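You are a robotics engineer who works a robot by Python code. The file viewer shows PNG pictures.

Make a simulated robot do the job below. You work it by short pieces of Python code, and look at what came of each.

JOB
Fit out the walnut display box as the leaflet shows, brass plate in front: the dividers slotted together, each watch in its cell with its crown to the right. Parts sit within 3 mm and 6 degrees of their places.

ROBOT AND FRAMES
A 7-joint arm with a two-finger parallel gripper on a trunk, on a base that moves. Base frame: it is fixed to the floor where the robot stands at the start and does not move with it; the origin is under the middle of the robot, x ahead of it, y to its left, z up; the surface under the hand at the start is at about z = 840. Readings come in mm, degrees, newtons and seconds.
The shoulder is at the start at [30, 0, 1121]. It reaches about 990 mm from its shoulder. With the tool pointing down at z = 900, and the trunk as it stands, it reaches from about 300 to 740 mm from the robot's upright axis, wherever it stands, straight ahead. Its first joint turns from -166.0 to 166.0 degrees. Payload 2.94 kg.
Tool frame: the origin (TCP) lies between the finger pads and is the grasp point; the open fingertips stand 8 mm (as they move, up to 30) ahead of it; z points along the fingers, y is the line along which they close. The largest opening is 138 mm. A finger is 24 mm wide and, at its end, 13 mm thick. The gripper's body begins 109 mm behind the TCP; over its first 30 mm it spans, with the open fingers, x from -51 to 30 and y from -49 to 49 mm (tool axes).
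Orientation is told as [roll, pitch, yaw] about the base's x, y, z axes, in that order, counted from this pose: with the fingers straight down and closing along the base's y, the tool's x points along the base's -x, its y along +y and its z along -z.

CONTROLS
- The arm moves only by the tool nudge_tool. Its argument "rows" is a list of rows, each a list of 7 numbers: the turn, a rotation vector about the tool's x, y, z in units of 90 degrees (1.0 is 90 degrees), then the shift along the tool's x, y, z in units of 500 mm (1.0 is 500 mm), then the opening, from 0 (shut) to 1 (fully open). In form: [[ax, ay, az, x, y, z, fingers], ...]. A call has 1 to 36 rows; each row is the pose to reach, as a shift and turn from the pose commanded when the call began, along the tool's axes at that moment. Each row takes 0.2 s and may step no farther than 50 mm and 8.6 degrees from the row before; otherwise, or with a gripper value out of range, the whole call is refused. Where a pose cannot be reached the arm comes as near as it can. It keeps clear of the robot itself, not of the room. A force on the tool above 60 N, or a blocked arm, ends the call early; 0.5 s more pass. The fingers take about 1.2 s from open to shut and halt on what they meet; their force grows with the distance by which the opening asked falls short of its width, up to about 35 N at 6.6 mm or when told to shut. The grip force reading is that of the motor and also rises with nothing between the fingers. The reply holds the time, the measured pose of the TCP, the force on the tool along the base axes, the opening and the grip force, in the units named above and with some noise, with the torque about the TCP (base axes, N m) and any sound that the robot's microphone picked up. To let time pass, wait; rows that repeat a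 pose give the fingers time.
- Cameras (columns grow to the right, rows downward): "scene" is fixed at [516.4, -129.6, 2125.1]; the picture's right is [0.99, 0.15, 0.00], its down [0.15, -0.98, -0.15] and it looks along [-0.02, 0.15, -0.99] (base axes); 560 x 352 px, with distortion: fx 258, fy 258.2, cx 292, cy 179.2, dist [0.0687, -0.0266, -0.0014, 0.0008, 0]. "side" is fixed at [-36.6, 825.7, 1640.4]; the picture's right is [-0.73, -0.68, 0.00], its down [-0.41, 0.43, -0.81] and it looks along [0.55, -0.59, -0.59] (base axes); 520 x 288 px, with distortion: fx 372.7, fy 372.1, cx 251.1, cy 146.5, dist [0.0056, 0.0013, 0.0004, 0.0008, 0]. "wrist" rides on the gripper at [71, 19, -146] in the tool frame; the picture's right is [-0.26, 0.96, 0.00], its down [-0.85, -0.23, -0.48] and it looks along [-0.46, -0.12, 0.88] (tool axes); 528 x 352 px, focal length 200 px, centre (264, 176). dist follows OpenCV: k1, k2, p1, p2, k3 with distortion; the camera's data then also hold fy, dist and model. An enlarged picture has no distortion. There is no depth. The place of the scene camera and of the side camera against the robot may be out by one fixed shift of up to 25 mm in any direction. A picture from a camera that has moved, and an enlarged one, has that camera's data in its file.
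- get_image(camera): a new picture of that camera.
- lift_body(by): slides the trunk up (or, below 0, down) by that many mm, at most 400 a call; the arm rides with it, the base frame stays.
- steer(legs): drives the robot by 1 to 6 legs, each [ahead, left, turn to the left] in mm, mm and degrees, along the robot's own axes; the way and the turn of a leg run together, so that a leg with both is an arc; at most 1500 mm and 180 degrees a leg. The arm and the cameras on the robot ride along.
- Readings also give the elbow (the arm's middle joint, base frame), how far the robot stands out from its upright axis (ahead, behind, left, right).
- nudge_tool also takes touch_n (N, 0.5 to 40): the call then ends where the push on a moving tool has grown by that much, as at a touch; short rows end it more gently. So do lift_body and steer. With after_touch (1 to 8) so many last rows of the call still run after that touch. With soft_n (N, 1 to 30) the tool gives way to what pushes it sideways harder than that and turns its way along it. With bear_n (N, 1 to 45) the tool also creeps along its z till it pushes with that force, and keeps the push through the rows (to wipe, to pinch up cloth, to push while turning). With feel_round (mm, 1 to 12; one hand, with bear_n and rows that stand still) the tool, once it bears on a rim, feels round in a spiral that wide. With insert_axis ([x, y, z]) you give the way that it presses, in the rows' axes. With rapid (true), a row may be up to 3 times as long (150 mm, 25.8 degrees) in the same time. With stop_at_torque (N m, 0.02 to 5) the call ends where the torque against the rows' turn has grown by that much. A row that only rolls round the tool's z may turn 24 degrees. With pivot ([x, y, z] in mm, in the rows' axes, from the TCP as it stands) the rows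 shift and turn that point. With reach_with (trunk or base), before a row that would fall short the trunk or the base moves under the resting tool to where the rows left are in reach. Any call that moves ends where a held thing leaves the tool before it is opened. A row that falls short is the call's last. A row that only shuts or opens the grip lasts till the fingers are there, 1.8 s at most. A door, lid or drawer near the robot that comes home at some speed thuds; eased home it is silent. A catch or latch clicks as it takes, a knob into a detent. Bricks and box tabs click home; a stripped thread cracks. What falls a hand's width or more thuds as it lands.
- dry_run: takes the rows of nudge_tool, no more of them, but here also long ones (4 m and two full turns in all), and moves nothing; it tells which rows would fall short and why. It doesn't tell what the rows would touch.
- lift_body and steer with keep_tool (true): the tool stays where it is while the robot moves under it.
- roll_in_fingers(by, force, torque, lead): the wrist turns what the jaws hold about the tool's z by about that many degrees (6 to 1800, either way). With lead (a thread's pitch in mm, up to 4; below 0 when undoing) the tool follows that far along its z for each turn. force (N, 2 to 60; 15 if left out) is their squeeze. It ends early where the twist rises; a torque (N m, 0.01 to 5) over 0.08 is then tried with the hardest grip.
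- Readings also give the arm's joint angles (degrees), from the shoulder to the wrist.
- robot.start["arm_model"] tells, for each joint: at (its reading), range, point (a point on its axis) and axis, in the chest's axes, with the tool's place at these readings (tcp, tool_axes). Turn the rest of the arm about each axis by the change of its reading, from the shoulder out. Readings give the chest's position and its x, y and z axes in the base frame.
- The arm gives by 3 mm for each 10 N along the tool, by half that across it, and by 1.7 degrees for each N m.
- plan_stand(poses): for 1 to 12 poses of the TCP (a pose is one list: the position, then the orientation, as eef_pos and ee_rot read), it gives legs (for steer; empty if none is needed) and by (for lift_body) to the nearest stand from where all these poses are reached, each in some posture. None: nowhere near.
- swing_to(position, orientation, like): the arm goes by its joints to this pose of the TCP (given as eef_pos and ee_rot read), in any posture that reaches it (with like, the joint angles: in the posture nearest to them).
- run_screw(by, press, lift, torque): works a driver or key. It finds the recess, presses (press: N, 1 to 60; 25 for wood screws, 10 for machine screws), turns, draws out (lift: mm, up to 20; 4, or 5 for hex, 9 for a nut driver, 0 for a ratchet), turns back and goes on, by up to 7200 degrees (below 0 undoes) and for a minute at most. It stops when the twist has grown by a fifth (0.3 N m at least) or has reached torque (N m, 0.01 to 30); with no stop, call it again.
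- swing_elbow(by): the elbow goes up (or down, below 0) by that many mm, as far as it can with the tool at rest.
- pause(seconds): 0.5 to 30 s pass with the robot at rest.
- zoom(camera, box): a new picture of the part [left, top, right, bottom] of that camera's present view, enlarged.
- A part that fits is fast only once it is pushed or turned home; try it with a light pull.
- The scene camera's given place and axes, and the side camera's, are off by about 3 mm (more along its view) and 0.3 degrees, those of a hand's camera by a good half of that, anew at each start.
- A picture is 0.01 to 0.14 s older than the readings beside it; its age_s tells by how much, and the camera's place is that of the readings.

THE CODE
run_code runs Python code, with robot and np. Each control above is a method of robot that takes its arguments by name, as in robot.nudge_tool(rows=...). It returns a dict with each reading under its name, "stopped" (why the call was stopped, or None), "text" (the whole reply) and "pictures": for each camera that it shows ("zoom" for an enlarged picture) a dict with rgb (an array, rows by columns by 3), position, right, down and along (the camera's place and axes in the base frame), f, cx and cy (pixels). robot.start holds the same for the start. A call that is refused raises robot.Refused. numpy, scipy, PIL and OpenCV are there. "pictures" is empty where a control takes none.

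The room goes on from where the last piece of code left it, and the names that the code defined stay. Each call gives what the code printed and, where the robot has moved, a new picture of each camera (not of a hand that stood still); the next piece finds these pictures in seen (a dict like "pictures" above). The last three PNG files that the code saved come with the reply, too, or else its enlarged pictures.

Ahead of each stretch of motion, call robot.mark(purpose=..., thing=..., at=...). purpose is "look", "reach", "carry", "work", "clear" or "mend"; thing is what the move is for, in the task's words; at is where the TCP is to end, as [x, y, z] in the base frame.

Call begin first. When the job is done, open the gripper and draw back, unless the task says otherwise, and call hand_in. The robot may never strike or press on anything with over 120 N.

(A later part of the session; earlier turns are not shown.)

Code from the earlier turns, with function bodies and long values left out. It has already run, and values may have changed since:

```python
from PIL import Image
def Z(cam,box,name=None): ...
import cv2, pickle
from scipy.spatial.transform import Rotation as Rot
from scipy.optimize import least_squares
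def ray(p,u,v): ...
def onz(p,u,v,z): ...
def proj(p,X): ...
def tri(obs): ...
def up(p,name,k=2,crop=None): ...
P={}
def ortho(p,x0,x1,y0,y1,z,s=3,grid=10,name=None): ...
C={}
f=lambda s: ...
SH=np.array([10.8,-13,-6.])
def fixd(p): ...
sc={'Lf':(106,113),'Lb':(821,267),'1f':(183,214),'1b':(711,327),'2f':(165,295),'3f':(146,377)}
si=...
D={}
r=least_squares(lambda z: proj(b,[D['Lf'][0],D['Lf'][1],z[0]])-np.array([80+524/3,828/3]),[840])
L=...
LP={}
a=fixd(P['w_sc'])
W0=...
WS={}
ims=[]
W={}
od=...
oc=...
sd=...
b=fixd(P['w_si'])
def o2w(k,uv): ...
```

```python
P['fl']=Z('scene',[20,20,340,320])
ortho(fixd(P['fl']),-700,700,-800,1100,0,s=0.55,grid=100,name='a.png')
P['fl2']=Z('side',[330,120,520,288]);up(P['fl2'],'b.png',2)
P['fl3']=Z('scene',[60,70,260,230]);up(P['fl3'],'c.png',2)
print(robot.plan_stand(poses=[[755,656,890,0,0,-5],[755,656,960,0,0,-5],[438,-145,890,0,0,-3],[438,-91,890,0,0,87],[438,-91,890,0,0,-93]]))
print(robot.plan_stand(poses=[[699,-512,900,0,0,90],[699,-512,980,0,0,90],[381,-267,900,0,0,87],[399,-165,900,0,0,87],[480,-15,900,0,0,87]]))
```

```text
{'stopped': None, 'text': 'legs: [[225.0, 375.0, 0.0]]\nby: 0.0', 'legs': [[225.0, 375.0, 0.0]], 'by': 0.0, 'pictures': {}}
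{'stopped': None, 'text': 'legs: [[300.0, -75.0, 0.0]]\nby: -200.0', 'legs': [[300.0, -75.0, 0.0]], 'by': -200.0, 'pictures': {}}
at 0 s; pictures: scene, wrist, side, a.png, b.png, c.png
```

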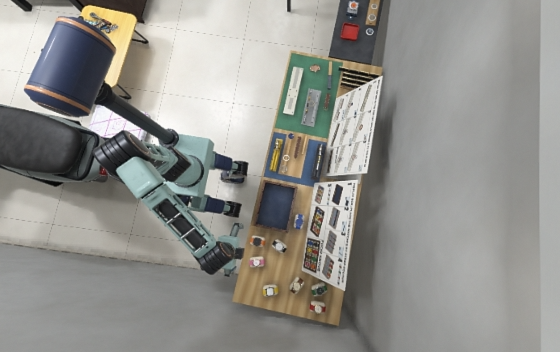

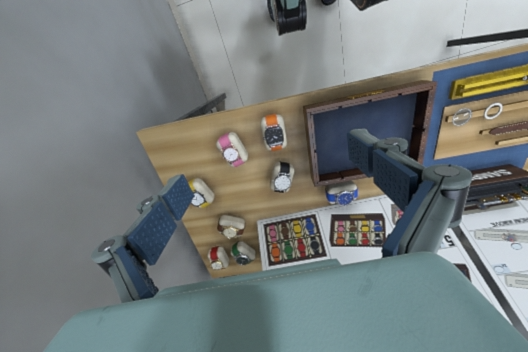

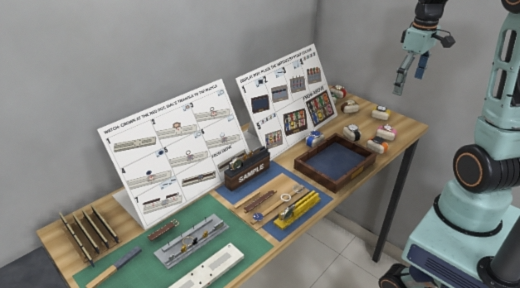

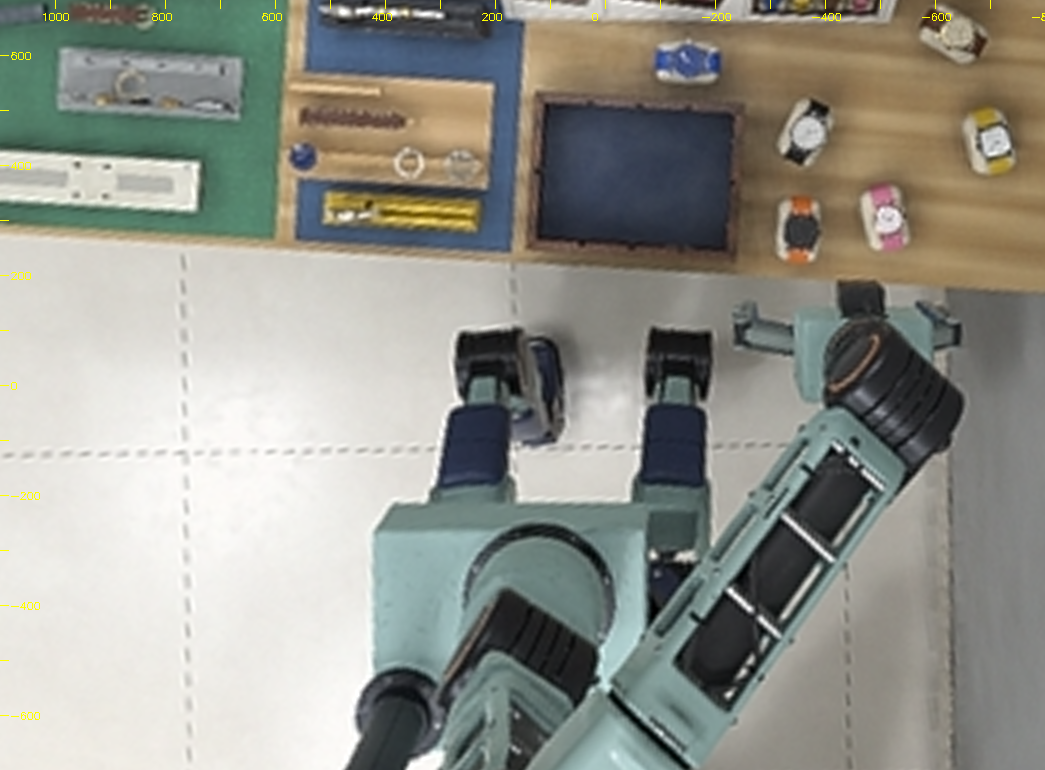

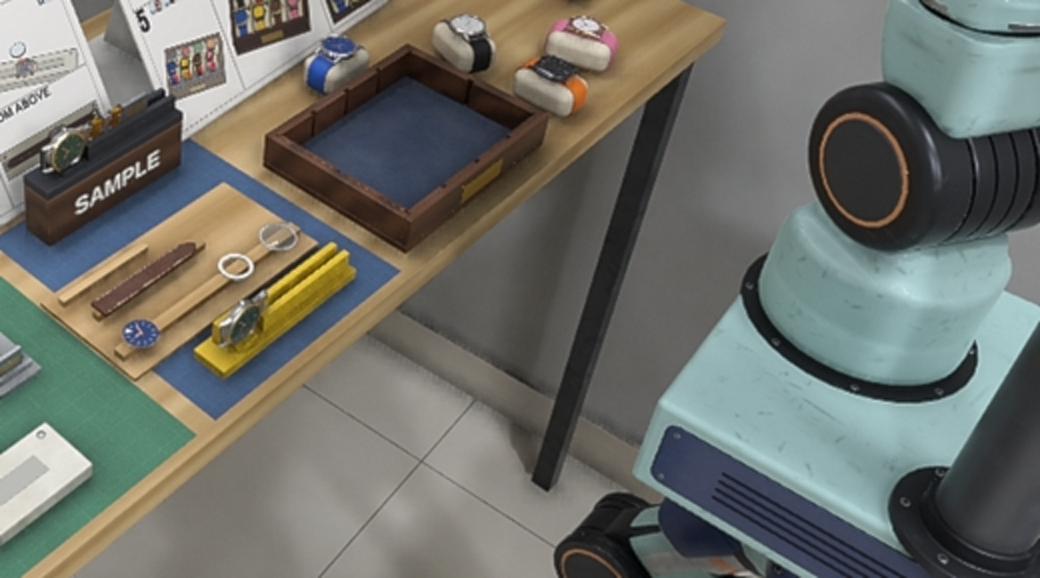

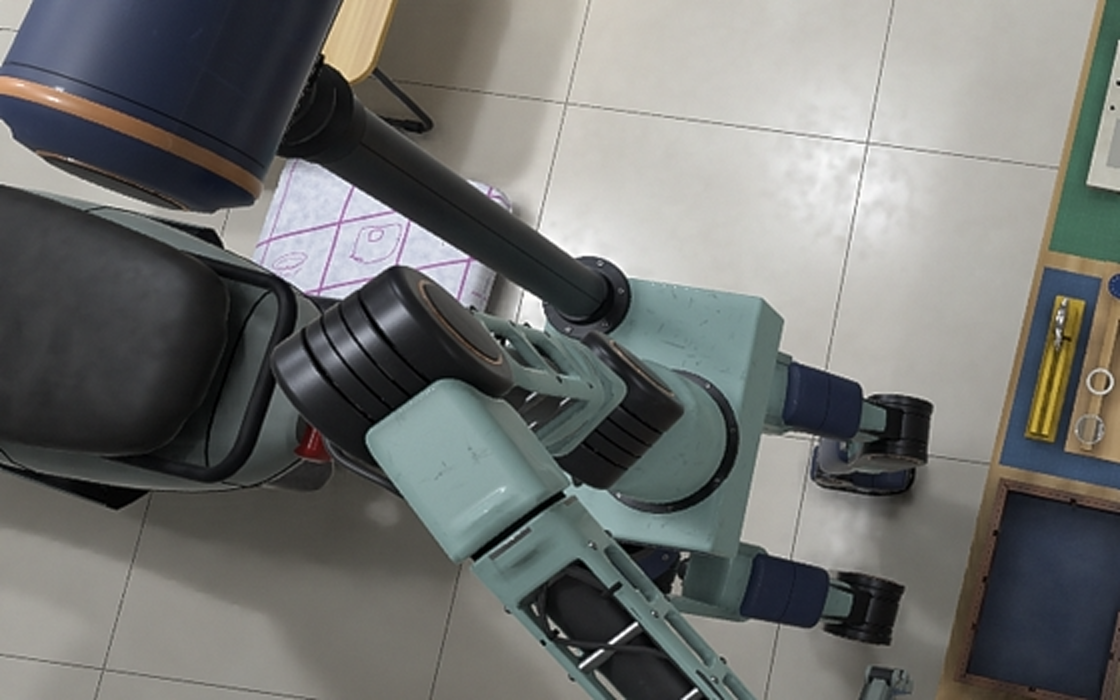

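```python
R0=np.diag([-1.,1,-1])
def Rof(rpy): return Rot.from_euler('xyz',rpy,degrees=True).as_matrix()@R0
def rpyof(R): return Rot.from_matrix(R@R0).as_euler('xyz',degrees=True)
r=robot.get_image(camera='wrist');print(r.keys());print(r['text'])
ps=[robot.get_image(camera='wrist')['pictures']['wrist'] for i in range(6)]
np.set_printoptions(precision=4)
for p in ps: print(p['position'],p['right'],p['along'])
np.set_printoptions(precision=2)
r=robot.dry_run(rows=[[0,0,0,0,0,0,1]]);print(r)
```

```text
dict_keys(['stopped', 'text', 'taken', 'pictures'])
taken
[ 262.3 -255.6 1259.7] [ 0.2616  0.9651 -0.0002] [ 0.4598 -0.1248 -0.8792]
[ 262.3 -255.6 1259.7] [ 0.2616  0.9651 -0.0002] [ 0.4598 -0.1248 -0.8792]
[ 262.3 -255.6 1259.7] [ 0.2616  0.9651 -0.0002] [ 0.4598 -0.1248 -0.8792]
[ 262.3 -255.6 1259.7] [ 0.2616  0.9651 -0.0002] [ 0.4598 -0.1248 -0.8792]
[ 262.3 -255.6 1259.7] [ 0.2616  0.9651 -0.0002] [ 0.4598 -0.1248 -0.8792]
[ 262.3 -255.6 1259.7] [ 0.2616  0.9651 -0.0002] [ 0.4598 -0.1248 -0.8792]
{'stopped': None, 'text': 'every row is in reach', 'every row is in reach': '', 'pictures': {}}
at 0 s; pictures: scene, wrist, side
```

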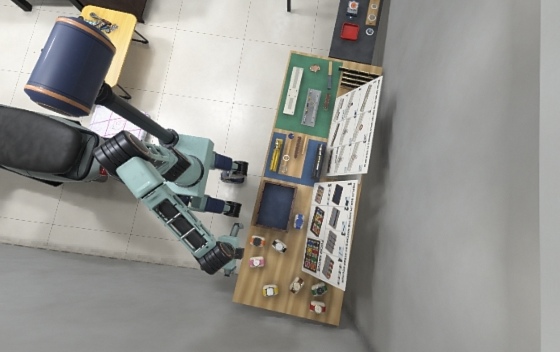

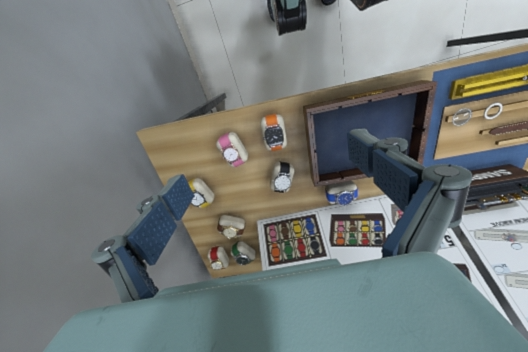

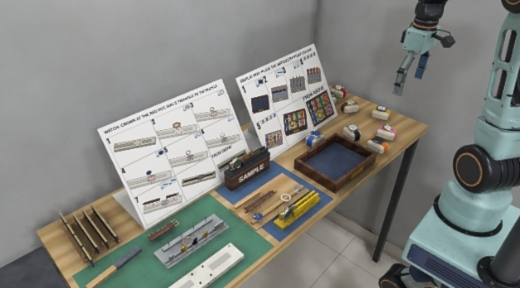

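```python
import time
SZ={'wrist':(528,352),'scene':(560,352),'side':(520,288)}
def mosaic(cam,box=None,k=4):
    Wd,H=SZ[cam]
    if box is None: box=[0,0,Wd,H]
    box=[max(0,box[0]),max(0,box[1]),min(Wd,box[2]),min(H,box[3])]
    tw,th=Wd/k,H/k
    nx=max(1,int(np.ceil((box[2]-box[0]-tw)/(tw*0.9)))+1);ny=max(1,int(np.ceil((box[3]-box[1]-th)/(th*0.9)))+1)
    xs=np.linspace(box[0],box[2]-tw,nx) if nx>1 else [np.clip((box[0]+box[2]-tw)/2,0,Wd-tw)]
    ys=np.linspace(box[1],box[3]-th,ny) if ny>1 else [np.clip((box[1]+box[3]-th)/2,0,H-th)]
    T=[Z(cam,[float(x),float(y),float(x+tw),float(y+th)]) for y in ys for x in xs]
    f=np.mean([t['f'] for t in T])
    x0=min(-t['cx']/t['f'] for t in T);x1=max((t['rgb'].shape[1]-t['cx'])/t['f'] for t in T)
    y0=min(-t['cy']/t['f'] for t in T);y1=max((t['rgb'].shape[0]-t['cy'])/t['f'] for t in T)
    w,h=int(round((x1-x0)*f)),int(round((y1-y0)*f));cx,cy=-x0*f,-y0*f
    acc=np.zeros((h,w,3),np.float32);ws=np.zeros((h,w),np.float32)
    for t in T:
        s=f/t['f'];M=np.array([[s,0,cx-0.5-s*(t['cx']-0.5)],[0,s,cy-0.5-s*(t['cy']-0.5)]])
        hh,ww=t['rgb'].shape[:2]
        wt=np.minimum.outer(np.minimum(np.arange(hh),np.arange(hh)[::-1])+.01,np.minimum(np.arange(ww),np.arange(ww)[::-1])+.01).clip(0,20).astype(np.float32)
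        wt=cv2.warpAffine(wt,M,(w,h))
        acc+=cv2.warpAffine(t['rgb'].astype(np.float32),M,(w,h),flags=cv2.INTER_CUBIC,borderMode=cv2.BORDER_REPLICATE)*wt[...,None];ws+=wt
    p=dict(T[0]);p.update(rgb=(acc/np.maximum(ws,1e-6)[...,None]).clip(0,255).astype(np.uint8),f=f,cx=cx,cy=cy)
    p['spread']=np.ptp([t['position'] for t in T],axis=0)
    return p
t=time.time()
P['m0']=mosaic('wrist',[130,50,528,290],4);print(time.time()-t,P['m0']['rgb'].shape,P['m0']['spread'])
P['msc0']=mosaic('scene',[228,45,390,330],6);P['msi0']=mosaic('side',[30,35,440,288],6);print(time.time()-t)
up(P['m0'],'a.png',1)
```

```text
12.622602462768555 (960, 1592, 3) [0. 0. 0.]
55.97107148170471
at 0 s; pictures: a.png
```

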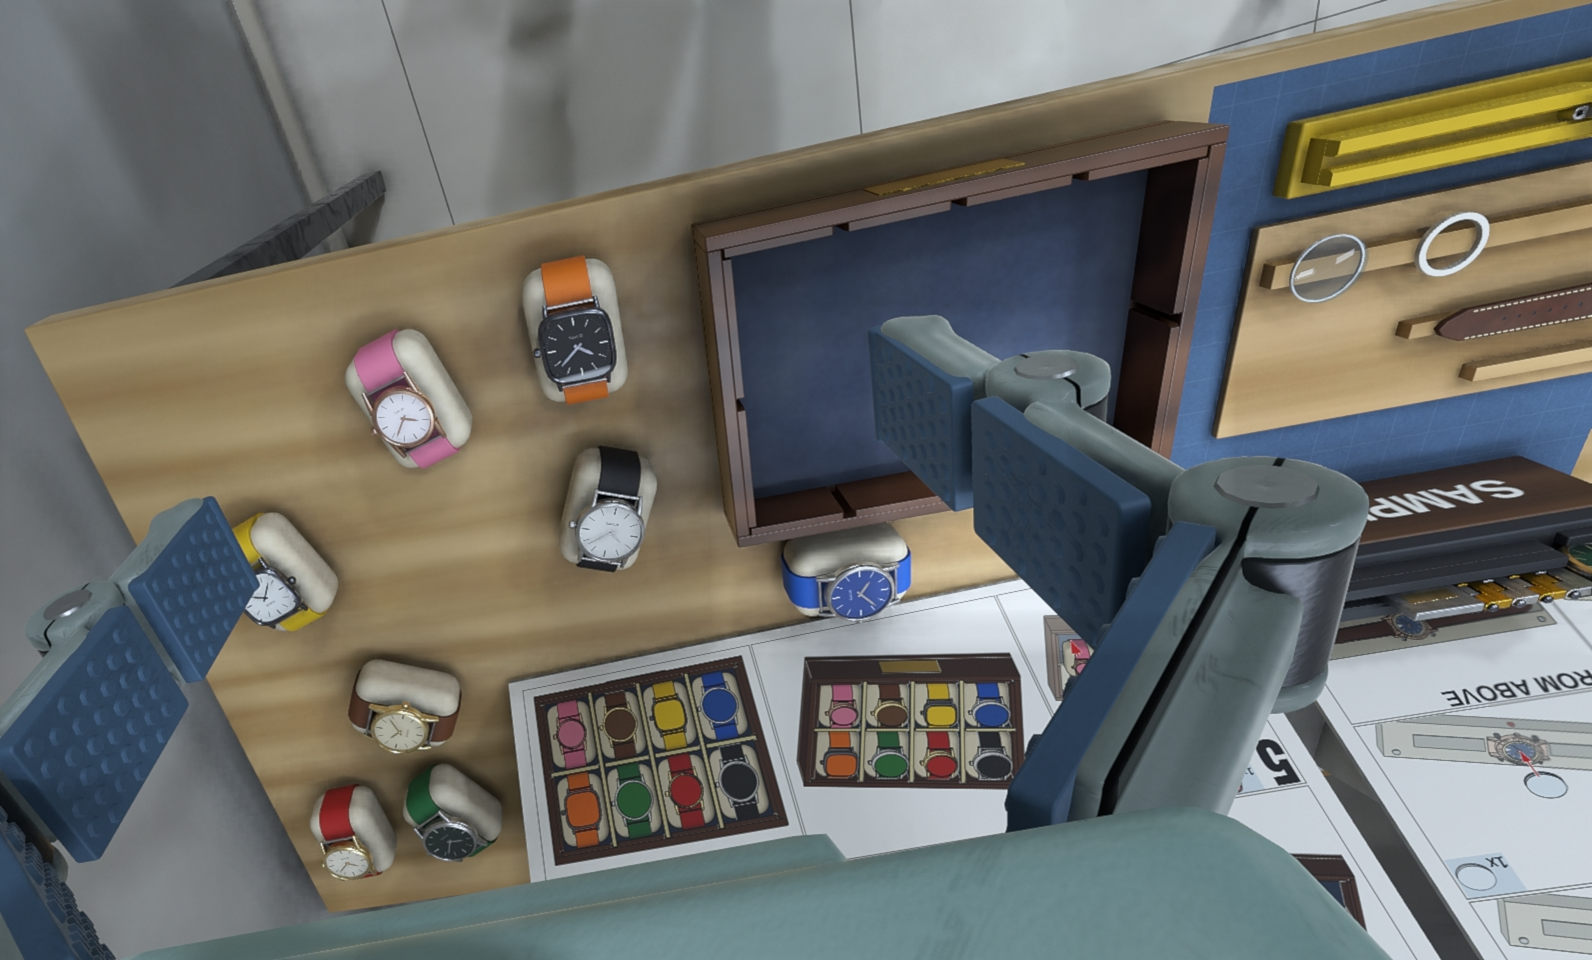

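```python
p=P['m0'];s=robot.start
Rt=Rof(s['ee_rot']);Rc=np.array([p['right'],p['down'],p['along']]).T
print(Rt.T@Rc, Rt.T@(p['position']-np.array(s['eef_pos'])))
for uv,y in [((868,330),69),((875,437),69),((214,497),-69),((256,587),-69),((952,384),69),((955,510),69),((128,584),-69),((187,683),-69)]:
    o,d=ray(p,*uv);d=Rt.T@d;o=np.array([71,19,-146.])
    print(o+d*(y-o[1])/d[1])
LOG=[]
def show(r):
    global last
    last=r;LOG.append({k:v for k,v in r.items() if k!='pictures'})
    print('t',r['t'],'pos',r['eef_pos'],'rot',r['ee_rot'],'F',r['force'],'T',r['torque'],'w',r['gripper_width'],'g',r['grasp_force'],'stop',r['stopped'])
robot.mark(purpose='reach',thing='long divider',at=[755,656,890])
r=robot.steer(legs=[[110,410,0]]);show(r);print(r['text'])
```

```text
[[-0.26 -0.85 -0.46]
 [ 0.96 -0.23 -0.13]
 [ 0.   -0.48  0.88]] [  73.27   18.13 -146.2 ]
[11.64 69.    5.68]
[-11.93  69.     6.43]
[ 11.32 -69.     6.15]
[-11.41 -69.     4.15]
[ 13.69  69.   -29.9 ]
[ -9.11  69.   -29.74]
[ 14.54 -69.   -31.56]
[ -7.76 -69.   -32.09]
t 4.2 pos [447.1, 141.4, 1115.1] rot [0.0, 0.0, 0.3] F [-0.3, 0.1, -0.1] T [0.02, -0.02, -0.03] w 137.8 g 0.1 stop None
t: 4.2
eef_pos: [447.1, 141.4, 1115.1]
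ee_rot: [0.0, 0.0, 0.3]
force: [-0.3, 0.1, -0.1]
torque: [0.02, -0.02, -0.03]
gripper_width: 137.8
grasp_force: 0.1
joint angles: [33.9, 5.7, -8.6, 104.7, 0.9, 69.6, -42.8]
elbow: [197.5, 369.9, 1476.1]
trunk travel left (down, up): [-341.0, 112.0]
robot x, y, heading: [108.4, 410.2, 0.5]
stands out: [386.0, 283.0, 283.0, 367.0]
chest position: [109.9, 412.3, 1121.3]
chest axes: [[1.0, 0.0062, 0.0002], [-0.0062, 1.0, 0.0003], [-0.0002, -0.0003, 1.0]]
at 4 s; pictures: scene, wrist, side
```

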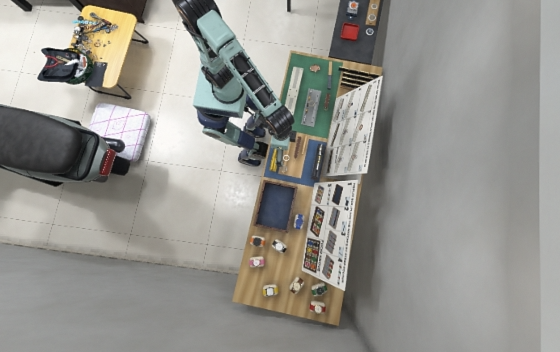

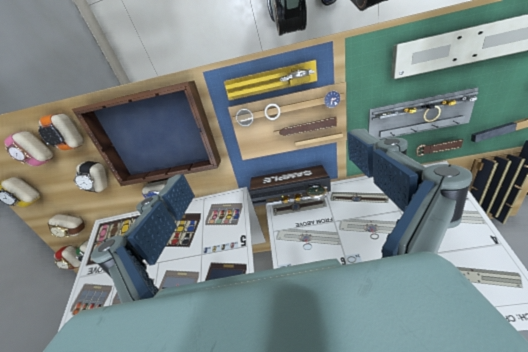

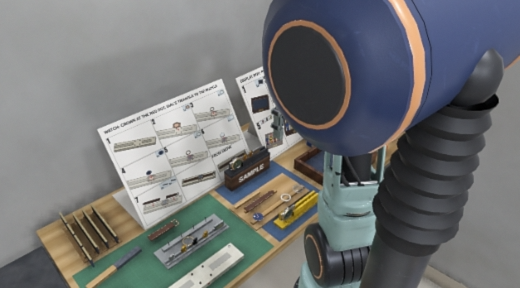

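```python
P['m1']=mosaic('wrist',[0,20,528,270],4);P['m1']['rd']=LOG[-1];P['m0']['rd']={k:v for k,v in robot.start.items() if k!='pictures'}
p=P['m1'];s=last
Rt=Rof(s['ee_rot']);Rc=np.array([p['right'],p['down'],p['along']]).T
np.set_printoptions(precision=4)
print(Rt.T@Rc, Rt.T@(p['position']-np.array(s['eef_pos'])),p['spread'],seen['wrist']['position'],p['position'])
np.set_printoptions(precision=2)
up(p,'a.png',1,[0,0,1400,800]);up(p,'b.png',2,[280,220,920,700])
```

```text
[[-0.2614 -0.8487 -0.4598]
 [ 0.9652 -0.23   -0.124 ]
 [-0.0005 -0.4762  0.8793]] [  71.2132   16.7731 -144.2   ] [0. 0. 0.] [ 375.8  157.8 1259.3] [ 375.8  157.8 1259.3]
at 4 s; pictures: a.png, b.png
```

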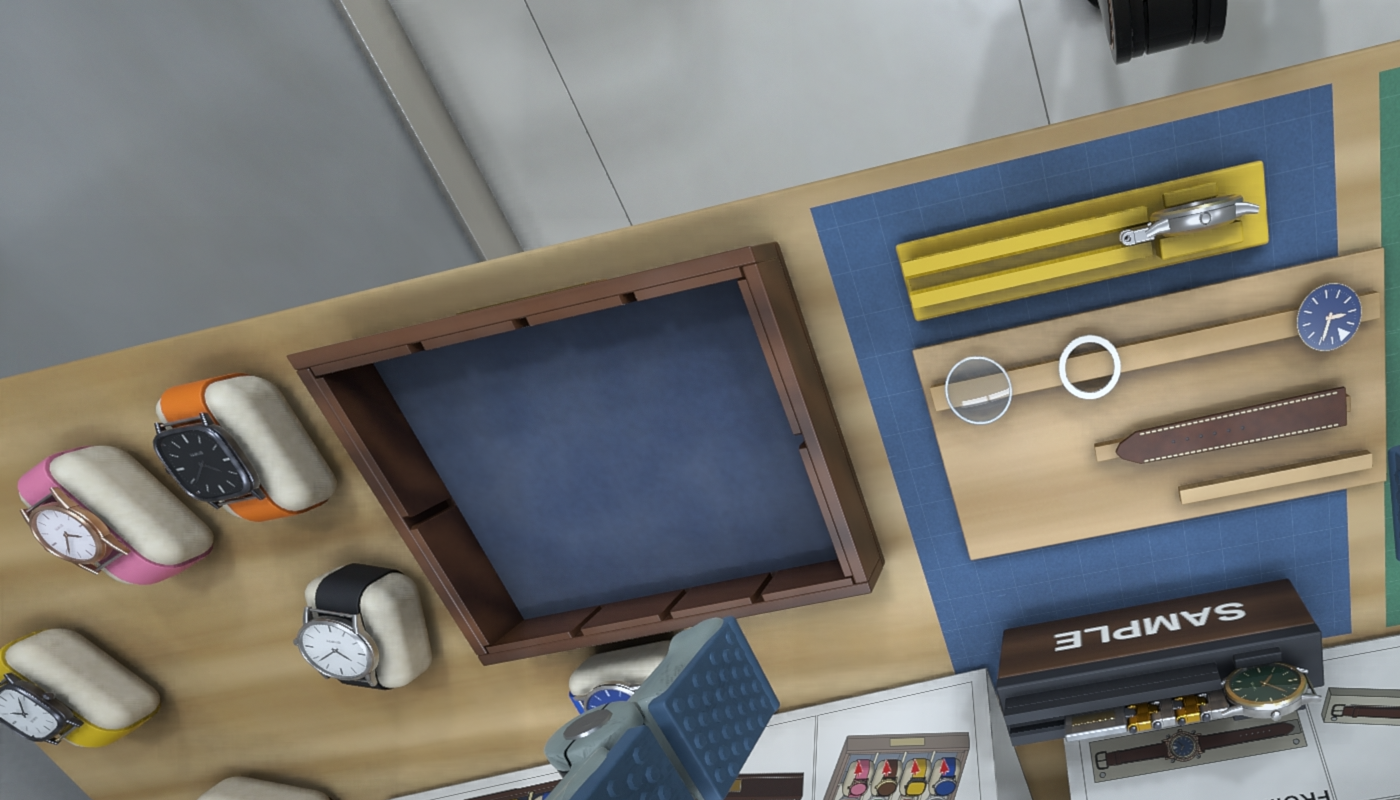

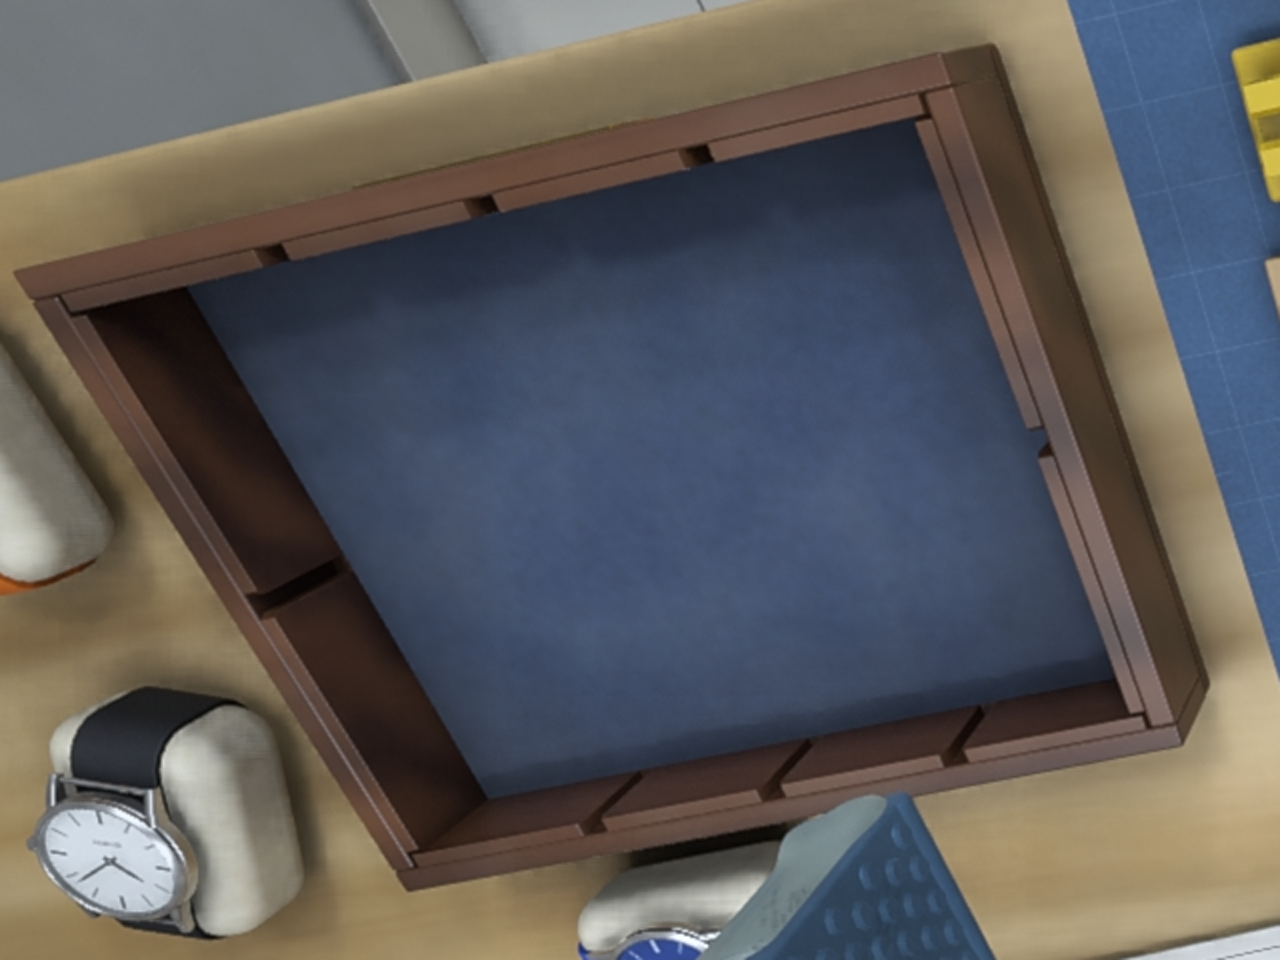

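```python
def Rz(a): return Rot.from_euler('z',a,degrees=True).as_matrix()
o1={'FR':(15,272),'FL':(940,54),'BL':(1181,745),'BR':(408,891)};o1={k:np.array(v)/2+[280,220] for k,v in o1.items()}
o0={'FL':(1228,127),'FR':(706,238),'BR':(739,546)}
for k in o0: print(k,tri([(P['m0'],*o0[k]),(P['m1'],*o1[k])]),C[k]+SH)
for k in o1: print(k,onz(P['m1'],*o1[k],878.5))
def orthoF(p,o,R,x0,x1,y0,y1,z,s=4,grid=5,name=None,gain=1):
    q=dict(p);q['position']=R.T@(np.array(p['position'])-o)
    for k in('right','down','along'): q[k]=R.T@np.array(p[k])
    if gain!=1: q['rgb']=(255*(p['rgb']/255.)**(1/gain)).astype(np.uint8)
    return ortho(q,x0,x1,y0,y1,z,s,grid,name)
cs=np.array([C[k]+SH for k in C]);BO=cs.mean(0);BO[2]=0
d=(C['FL']-C['FR'])+(C['BL']-C['BR']);BY=np.degrees(np.arctan2(-d[0],d[1]));print(BO,BY)
orthoF(fixd(P['msc0']),BO,Rz(BY),-95,95,-125,125,878,5,5,'a.png',1.5)
orthoF(P['m1'],BO,Rz(BY),-95,95,-125,125,878,5,5,'b.png',1.5)
```

```text
FL (array([362.13,  25.65, 879.14]), [0.99, 0.99]) [361.22  25.86 879.48]
FR (array([ 349.38, -198.46,  878.19]), [1.1, 1.1]) [ 348.23 -198.31  878.2 ]
BR (array([ 517.98, -207.82,  878.55]), [1.0, 1.0]) [ 516.96 -208.11  878.02]
FR [ 350.44 -198.64  878.5 ]
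FL [363.06  25.15 878.5 ]
BL [531.72  15.21 878.5 ]
BR [ 519.02 -208.59  878.5 ]
[439.01 -91.01   0.  ] -3.2718367838794267
at 4 s; pictures: a.png, b.png
```

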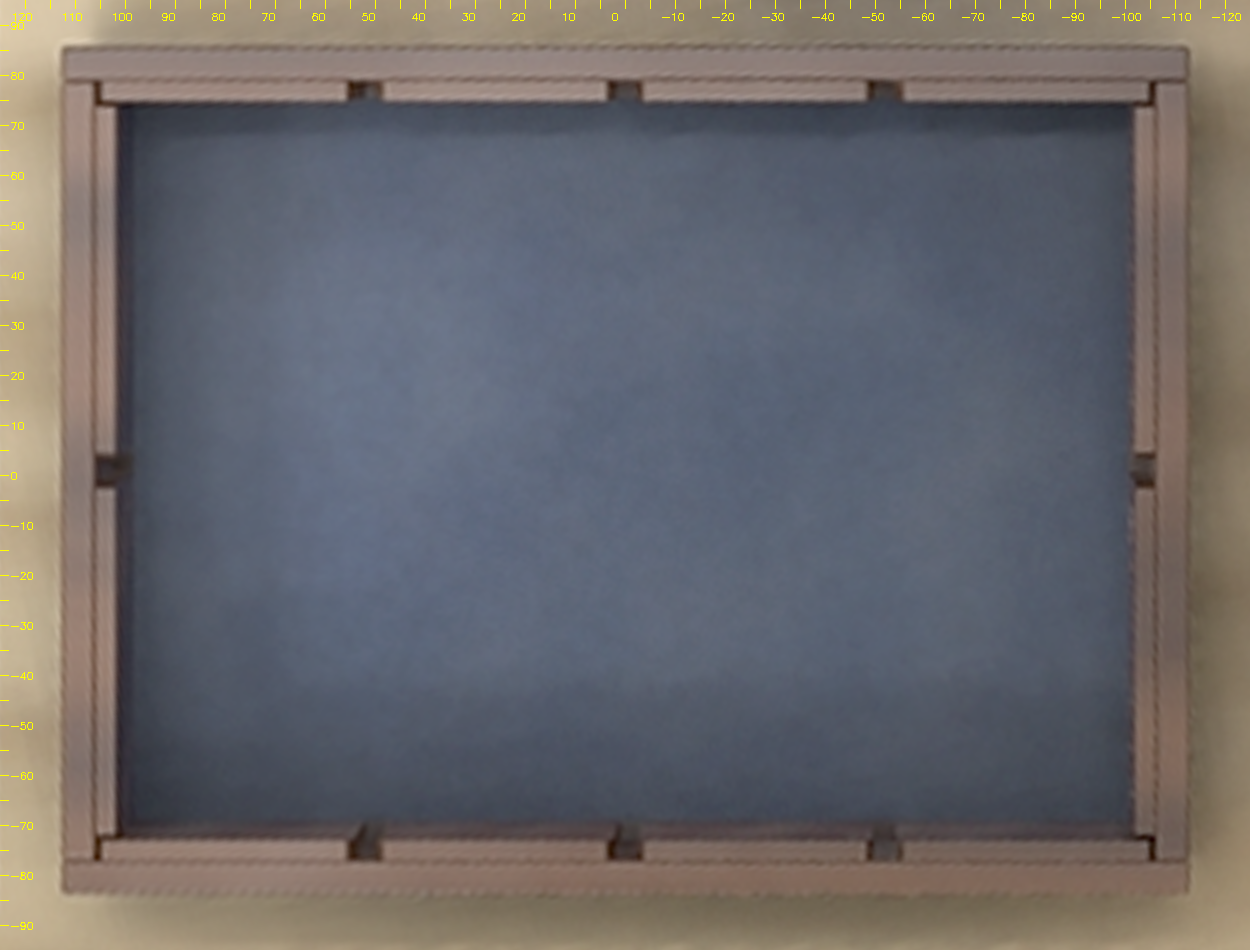

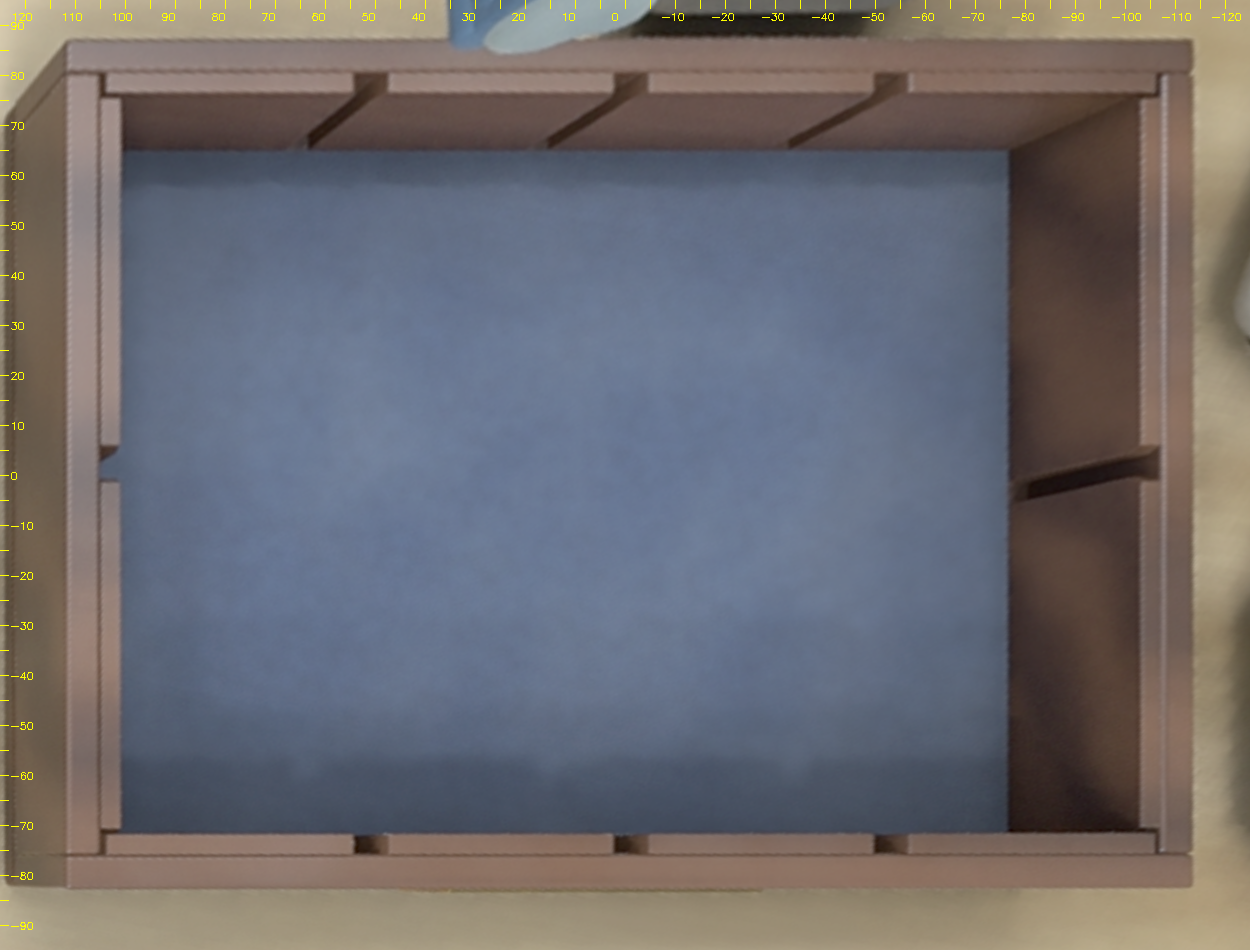

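```python
from scipy.spatial.transform import Slerp
from scipy.ndimage import uniform_filter1d
OFF=np.array([71.,19,-146])
RTC=Rof(LOG[-1]['ee_rot']).T@np.array([P['m1'][k] for k in('right','down','along')]).T
RTC0=Rof(robot.start['ee_rot']).T@np.array([P['m0'][k] for k in('right','down','along')]).T
RTC=Rot.from_matrix((RTC+RTC0)/2).as_matrix()
def campose(p): return np.array(p['position'],float),Rot.from_matrix(np.array([p[k] for k in('right','down','along')]).T).as_matrix()
def toolof(p):
    c,Rc=campose(p);R=Rc@RTC.T;return c-R@OFF,R
tp,tR=toolof(P['m1'])
CMD={'p':(tp+np.array(last['eef_pos']))/2,'rpy':np.array(last['ee_rot'],float),'w':138.}
def torows(poses):
    p0=CMD['p'];Ra=Rof(CMD['rpy']);rows=[];prev=np.zeros(3)
    for q in poses:
        rv=Rot.from_matrix(Ra.T@Rof(q[3:6])).as_rotvec(degrees=True)
        n=np.linalg.norm(rv)
        if n>1 and np.linalg.norm(rv*(1-360/n)-prev)<np.linalg.norm(rv-prev): rv=rv*(1-360/n)
        prev=rv
        rows.append([float(v) for v in [*(rv/90),*(Ra.T@(np.array(q[:3])-p0)/500),np.clip(q[6]/138,0,1)]])
    return rows
def plan(wps,smooth=0.4,wmax=40):
    # wps: (pos,rpy,width,speed)
    q=np.array([*CMD['p'],*CMD['rpy'],CMD['w']]);Q=[q];T=[0]
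    for pos,rpy,w,v in wps:
        n=Q[-1].copy()
        if pos is not None:n[:3]=pos
        if rpy is not None:n[3:6]=rpy
        if w is not None:n[6]=w
        T.append(T[-1]+max(np.linalg.norm(n[:3]-Q[-1][:3])/v,np.linalg.norm(n[3:6]-Q[-1][3:6])/wmax,0.02));Q.append(n)
    Q=np.array(Q);T=np.array(T)
    N=int(np.ceil((T[-1]+smooth)/0.2));T=T*(N*0.2-smooth)/T[-1]
    out=[]
    for i in range(1,N+1):
        tt=np.linspace(i*0.2-smooth,i*0.2,21)
        out.append([np.interp(tt,T,Q[:,j]).mean() for j in range(7)])
    return np.array(out)
def run(poses,**kw):
    r=robot.nudge_tool(rows=torows(poses),**kw);show(r)
    q=np.array(poses[-1],float)
    if r['stopped'] is None: CMD.update(p=q[:3].copy(),rpy=q[3:6].copy(),w=q[6])
    else:
        print(r['text']);CMD.update(p=np.array(r['eef_pos'],float),rpy=np.array(r['ee_rot'],float))
    if 'short' in r['text']: print(r['text'])
    LOG[-1]['cmd']=q
    if 'wrist' in r['pictures']:
        tp,tR=toolof(r['pictures']['wrist']);LOG[-1]['cam']=(tp,rpyof(tR));print('   cam-tool',tp,rpyof(tR),'cmd',q)
    return r
def go(wps,smooth=0.4,wmax=40,**kw): return run(plan(wps,smooth,wmax),**kw)
pl=plan([([735,640,985],[0,0,-5],16,230),([756,656,925],None,None,120)])
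print(len(pl),robot.dry_run(rows=torows(pl))['text'])
robot.mark(purpose='reach',thing='long divider',at=[756,656,888])
r=run(pl);print(r['text'])
```

```text
18 every row is in reach
t 8.2 pos [755.4, 656.5, 923.9] rot [0.0, 0.0, -5.2] F [0.3, -0.3, -0.7] T [-0.01, 0.01, -0.01] w 16.5 g 0.1 stop None
t: 8.2
eef_pos: [755.4, 656.5, 923.9]
ee_rot: [0.0, 0.0, -5.2]
force: [0.3, -0.3, -0.7]
torque: [-0.01, 0.01, -0.01]
gripper_width: 16.5
grasp_force: 0.1
joint angles: [-17.7, 57.5, 8.0, 53.2, -7.2, 69.6, 30.1]
elbow: [446.0, 519.7, 1287.2]
joints allow a turn about the tool's z of: [160.0, -220.0]
trunk travel left (down, up): [-341.0, 112.0]
robot x, y, heading: [108.5, 410.4, 0.5]
stands out: [699.0, 283.0, 290.0, 283.0]
chest position: [110.0, 412.7, 1121.3]
chest axes: [[1.0, 0.0062, 0.0], [-0.0062, 1.0, 0.0], [0.0, 0.0, 1.0]]
at 8 s; pictures: scene, wrist, side
```

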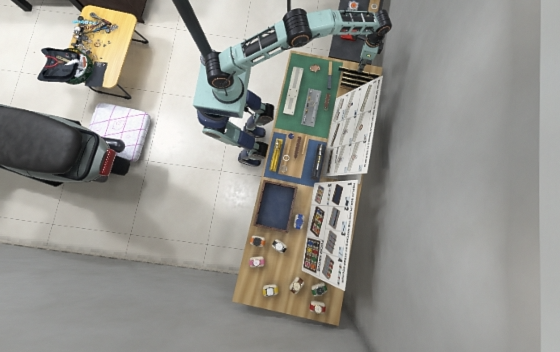

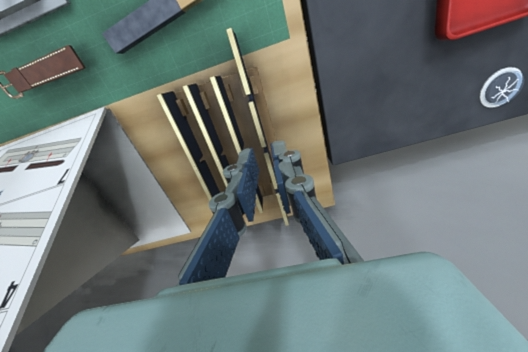

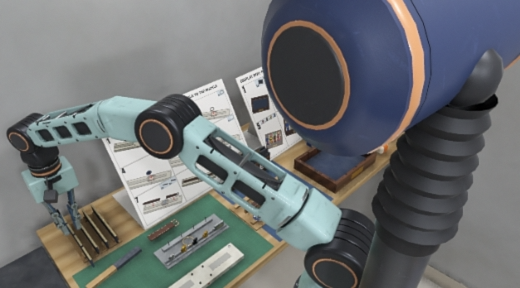

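```python
def wm(name,box=None,k=4):
    p=mosaic('wrist',box,k);p['rd']=LOG[-1];P[name]=p
    tp,tR=toolof(p);print(name,'cam-tool',tp,rpyof(tR),'cmd',CMD['p'],CMD['rpy'],p['rgb'].shape);return p
p=wm('h1',[140,10,340,240],5);up(p,'a.png',1)
P['h1s']=Z('side',[10,190,140,270]);up(P['h1s'],'b.png',2)
print(last['pictures'].keys())
```

```text
h1 cam-tool [754.9  656.42 922.51] [-0.02 -0.   -5.18] cmd [756. 656. 925.] [ 0.  0. -5.] (1150, 1000, 3)
dict_keys([])
at 8 s; pictures: a.png, b.png
```

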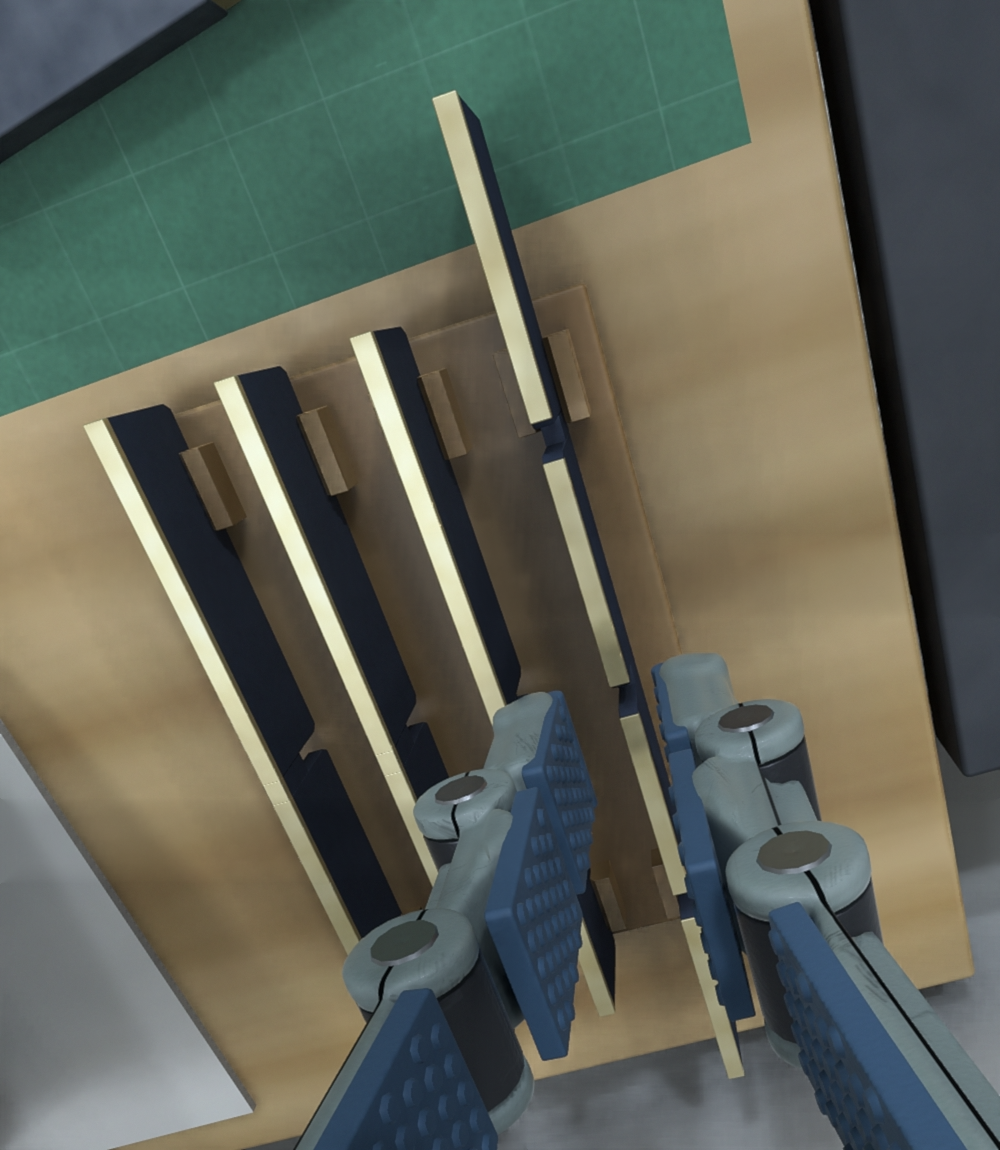

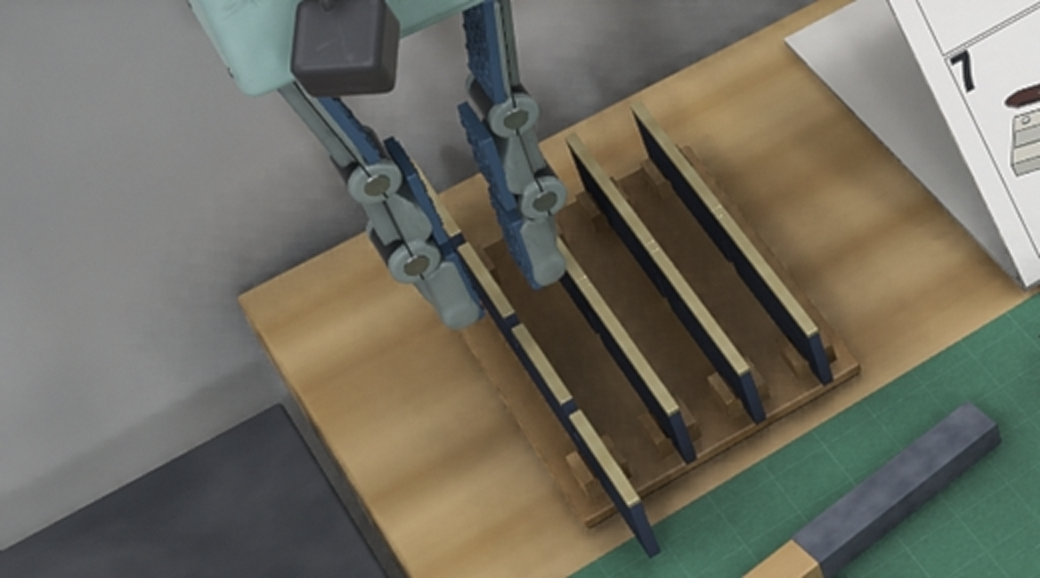

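```python
def intool(p):
    q=dict(p);q['position']=OFF.copy();q['right'],q['down'],q['along']=RTC.T;return q
def onax(p,u,v,ax,val):
    o,d=ray(p,u,v);return o+d*(val-o[ax])/d[ax]
q=intool(P['h1'])
pts=[(444.5,95.5),(541,421),(554,461),(619,685),(629,716),(679,893),(688,919),(736,1077)]
for z in(48,49,50):
    X=np.array([onz(q,*u,z) for u in pts]);print(z,X[:,0],X[:,1],X[0,0]-X[-1,0])
for u,y in[((652,667),8.25),((566,694),-8.25),((598,800),-8.25)]:
    print(onax(q,*u,1,y),onax(q,*u,0,11.5),onax(q,*u,0,-11.5))
for u in [(361,336),(226,380),(95,424),(605,1014)]: print(onz(q,*u,49),onz(P['h1'],*u,873.5))
print([onz(P['h1'],*u,873.5) for u in (pts[0],pts[-1])])
print(tri([(P['h1'],652,667),(fixd(P['h1s']),486/2,317/2)]),tri([(P['h1'],566,694),(fixd(P['h1s']),533/2,290/2)]))
up(P['h1'],'a.png',4,[470,620,780,860])
```

```text
48 [ 103.83   54.22   47.06    2.11   -4.97  -49.7   -57.13 -106.99] [-0.7  -0.29 -0.03  0.09  0.31  0.15  0.49  1.17] 210.81962367787662
49 [ 104.     54.13   46.94    1.75   -5.37  -50.32  -57.79 -107.91] [-0.8  -0.39 -0.12 -0.01  0.22  0.05  0.4   1.08] 211.9063227689997
50 [ 104.16   54.04   46.81    1.4    -5.76  -50.94  -58.45 -108.83] [-0.9  -0.49 -0.22 -0.1   0.12 -0.04  0.3   0.99] 212.99302186012278
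[ 8.2   8.25 36.01] [11.5   8.81 26.44] [-11.5    4.88  93.1 ]
[ 9.11 -8.25 30.79] [11.5  -7.2  23.95] [-11.5  -17.32  89.65]
[-12.96  -8.25  29.06] [ 11.5   -0.31 -21.94] [-11.5   -7.78  26.02]
[ 75.58 -26.58  49.  ] [677.24 636.74 873.5 ]
[ 75.32 -52.44  49.  ] [675.16 610.96 873.5 ]
[ 74.87 -78.6   49.  ] [673.25 584.85 873.5 ]
[-79.57 -25.72  49.  ] [831.86 623.6  873.5 ]
[array([651.26, 664.99, 873.5 ]), array([862.49, 647.74, 873.5 ])]
(array([746.06, 665.58, 890.65]), [0.16, 0.16]) (array([745.32, 648.59, 891.07]), [0.29, 0.29])
at 8 s; pictures: a.png
```

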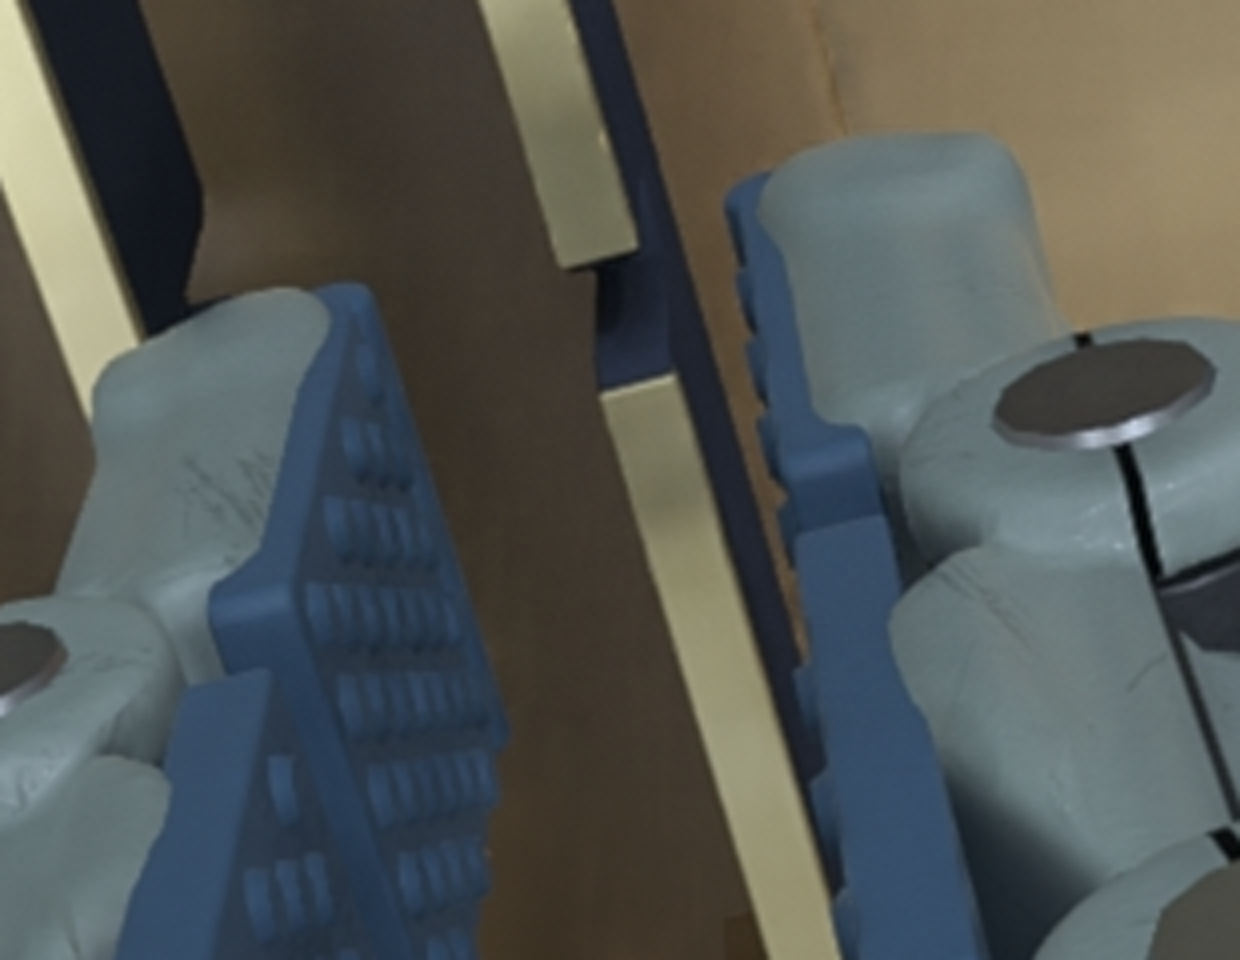

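```python
def cur(w=None): return np.array([*CMD['p'],*CMD['rpy'],CMD['w'] if w is None else w])
def withgrip(pl,w,n=2):
    e=pl[-1].copy();e[6]=w;return np.vstack([pl]+[e]*n)
robot.mark(purpose='reach',thing='long divider',at=[756,656,889])
pl=plan([(CMD['p']+[0,0.2,-35],[0,0,-4.5],None,60)])
r=run(withgrip(pl,0))
p=wm('g1',[140,0,340,270],5);up(p,'a.png',1)
```

```text
t 10.3 pos [757.1, 656.8, 890.4] rot [0.0, -0.1, -4.8] F [-0.4, -1.3, -0.2] T [0.01, 0.04, 0.03] w 3.8 g 32.7 stop None
g1 cam-tool [755.42 655.07 889.79] [ 0.04 -0.   -4.69] cmd [756.  656.2 890. ] [ 0.   0.  -4.5] (1350, 1000, 3)
at 10 s; pictures: scene, wrist, side, a.png
```

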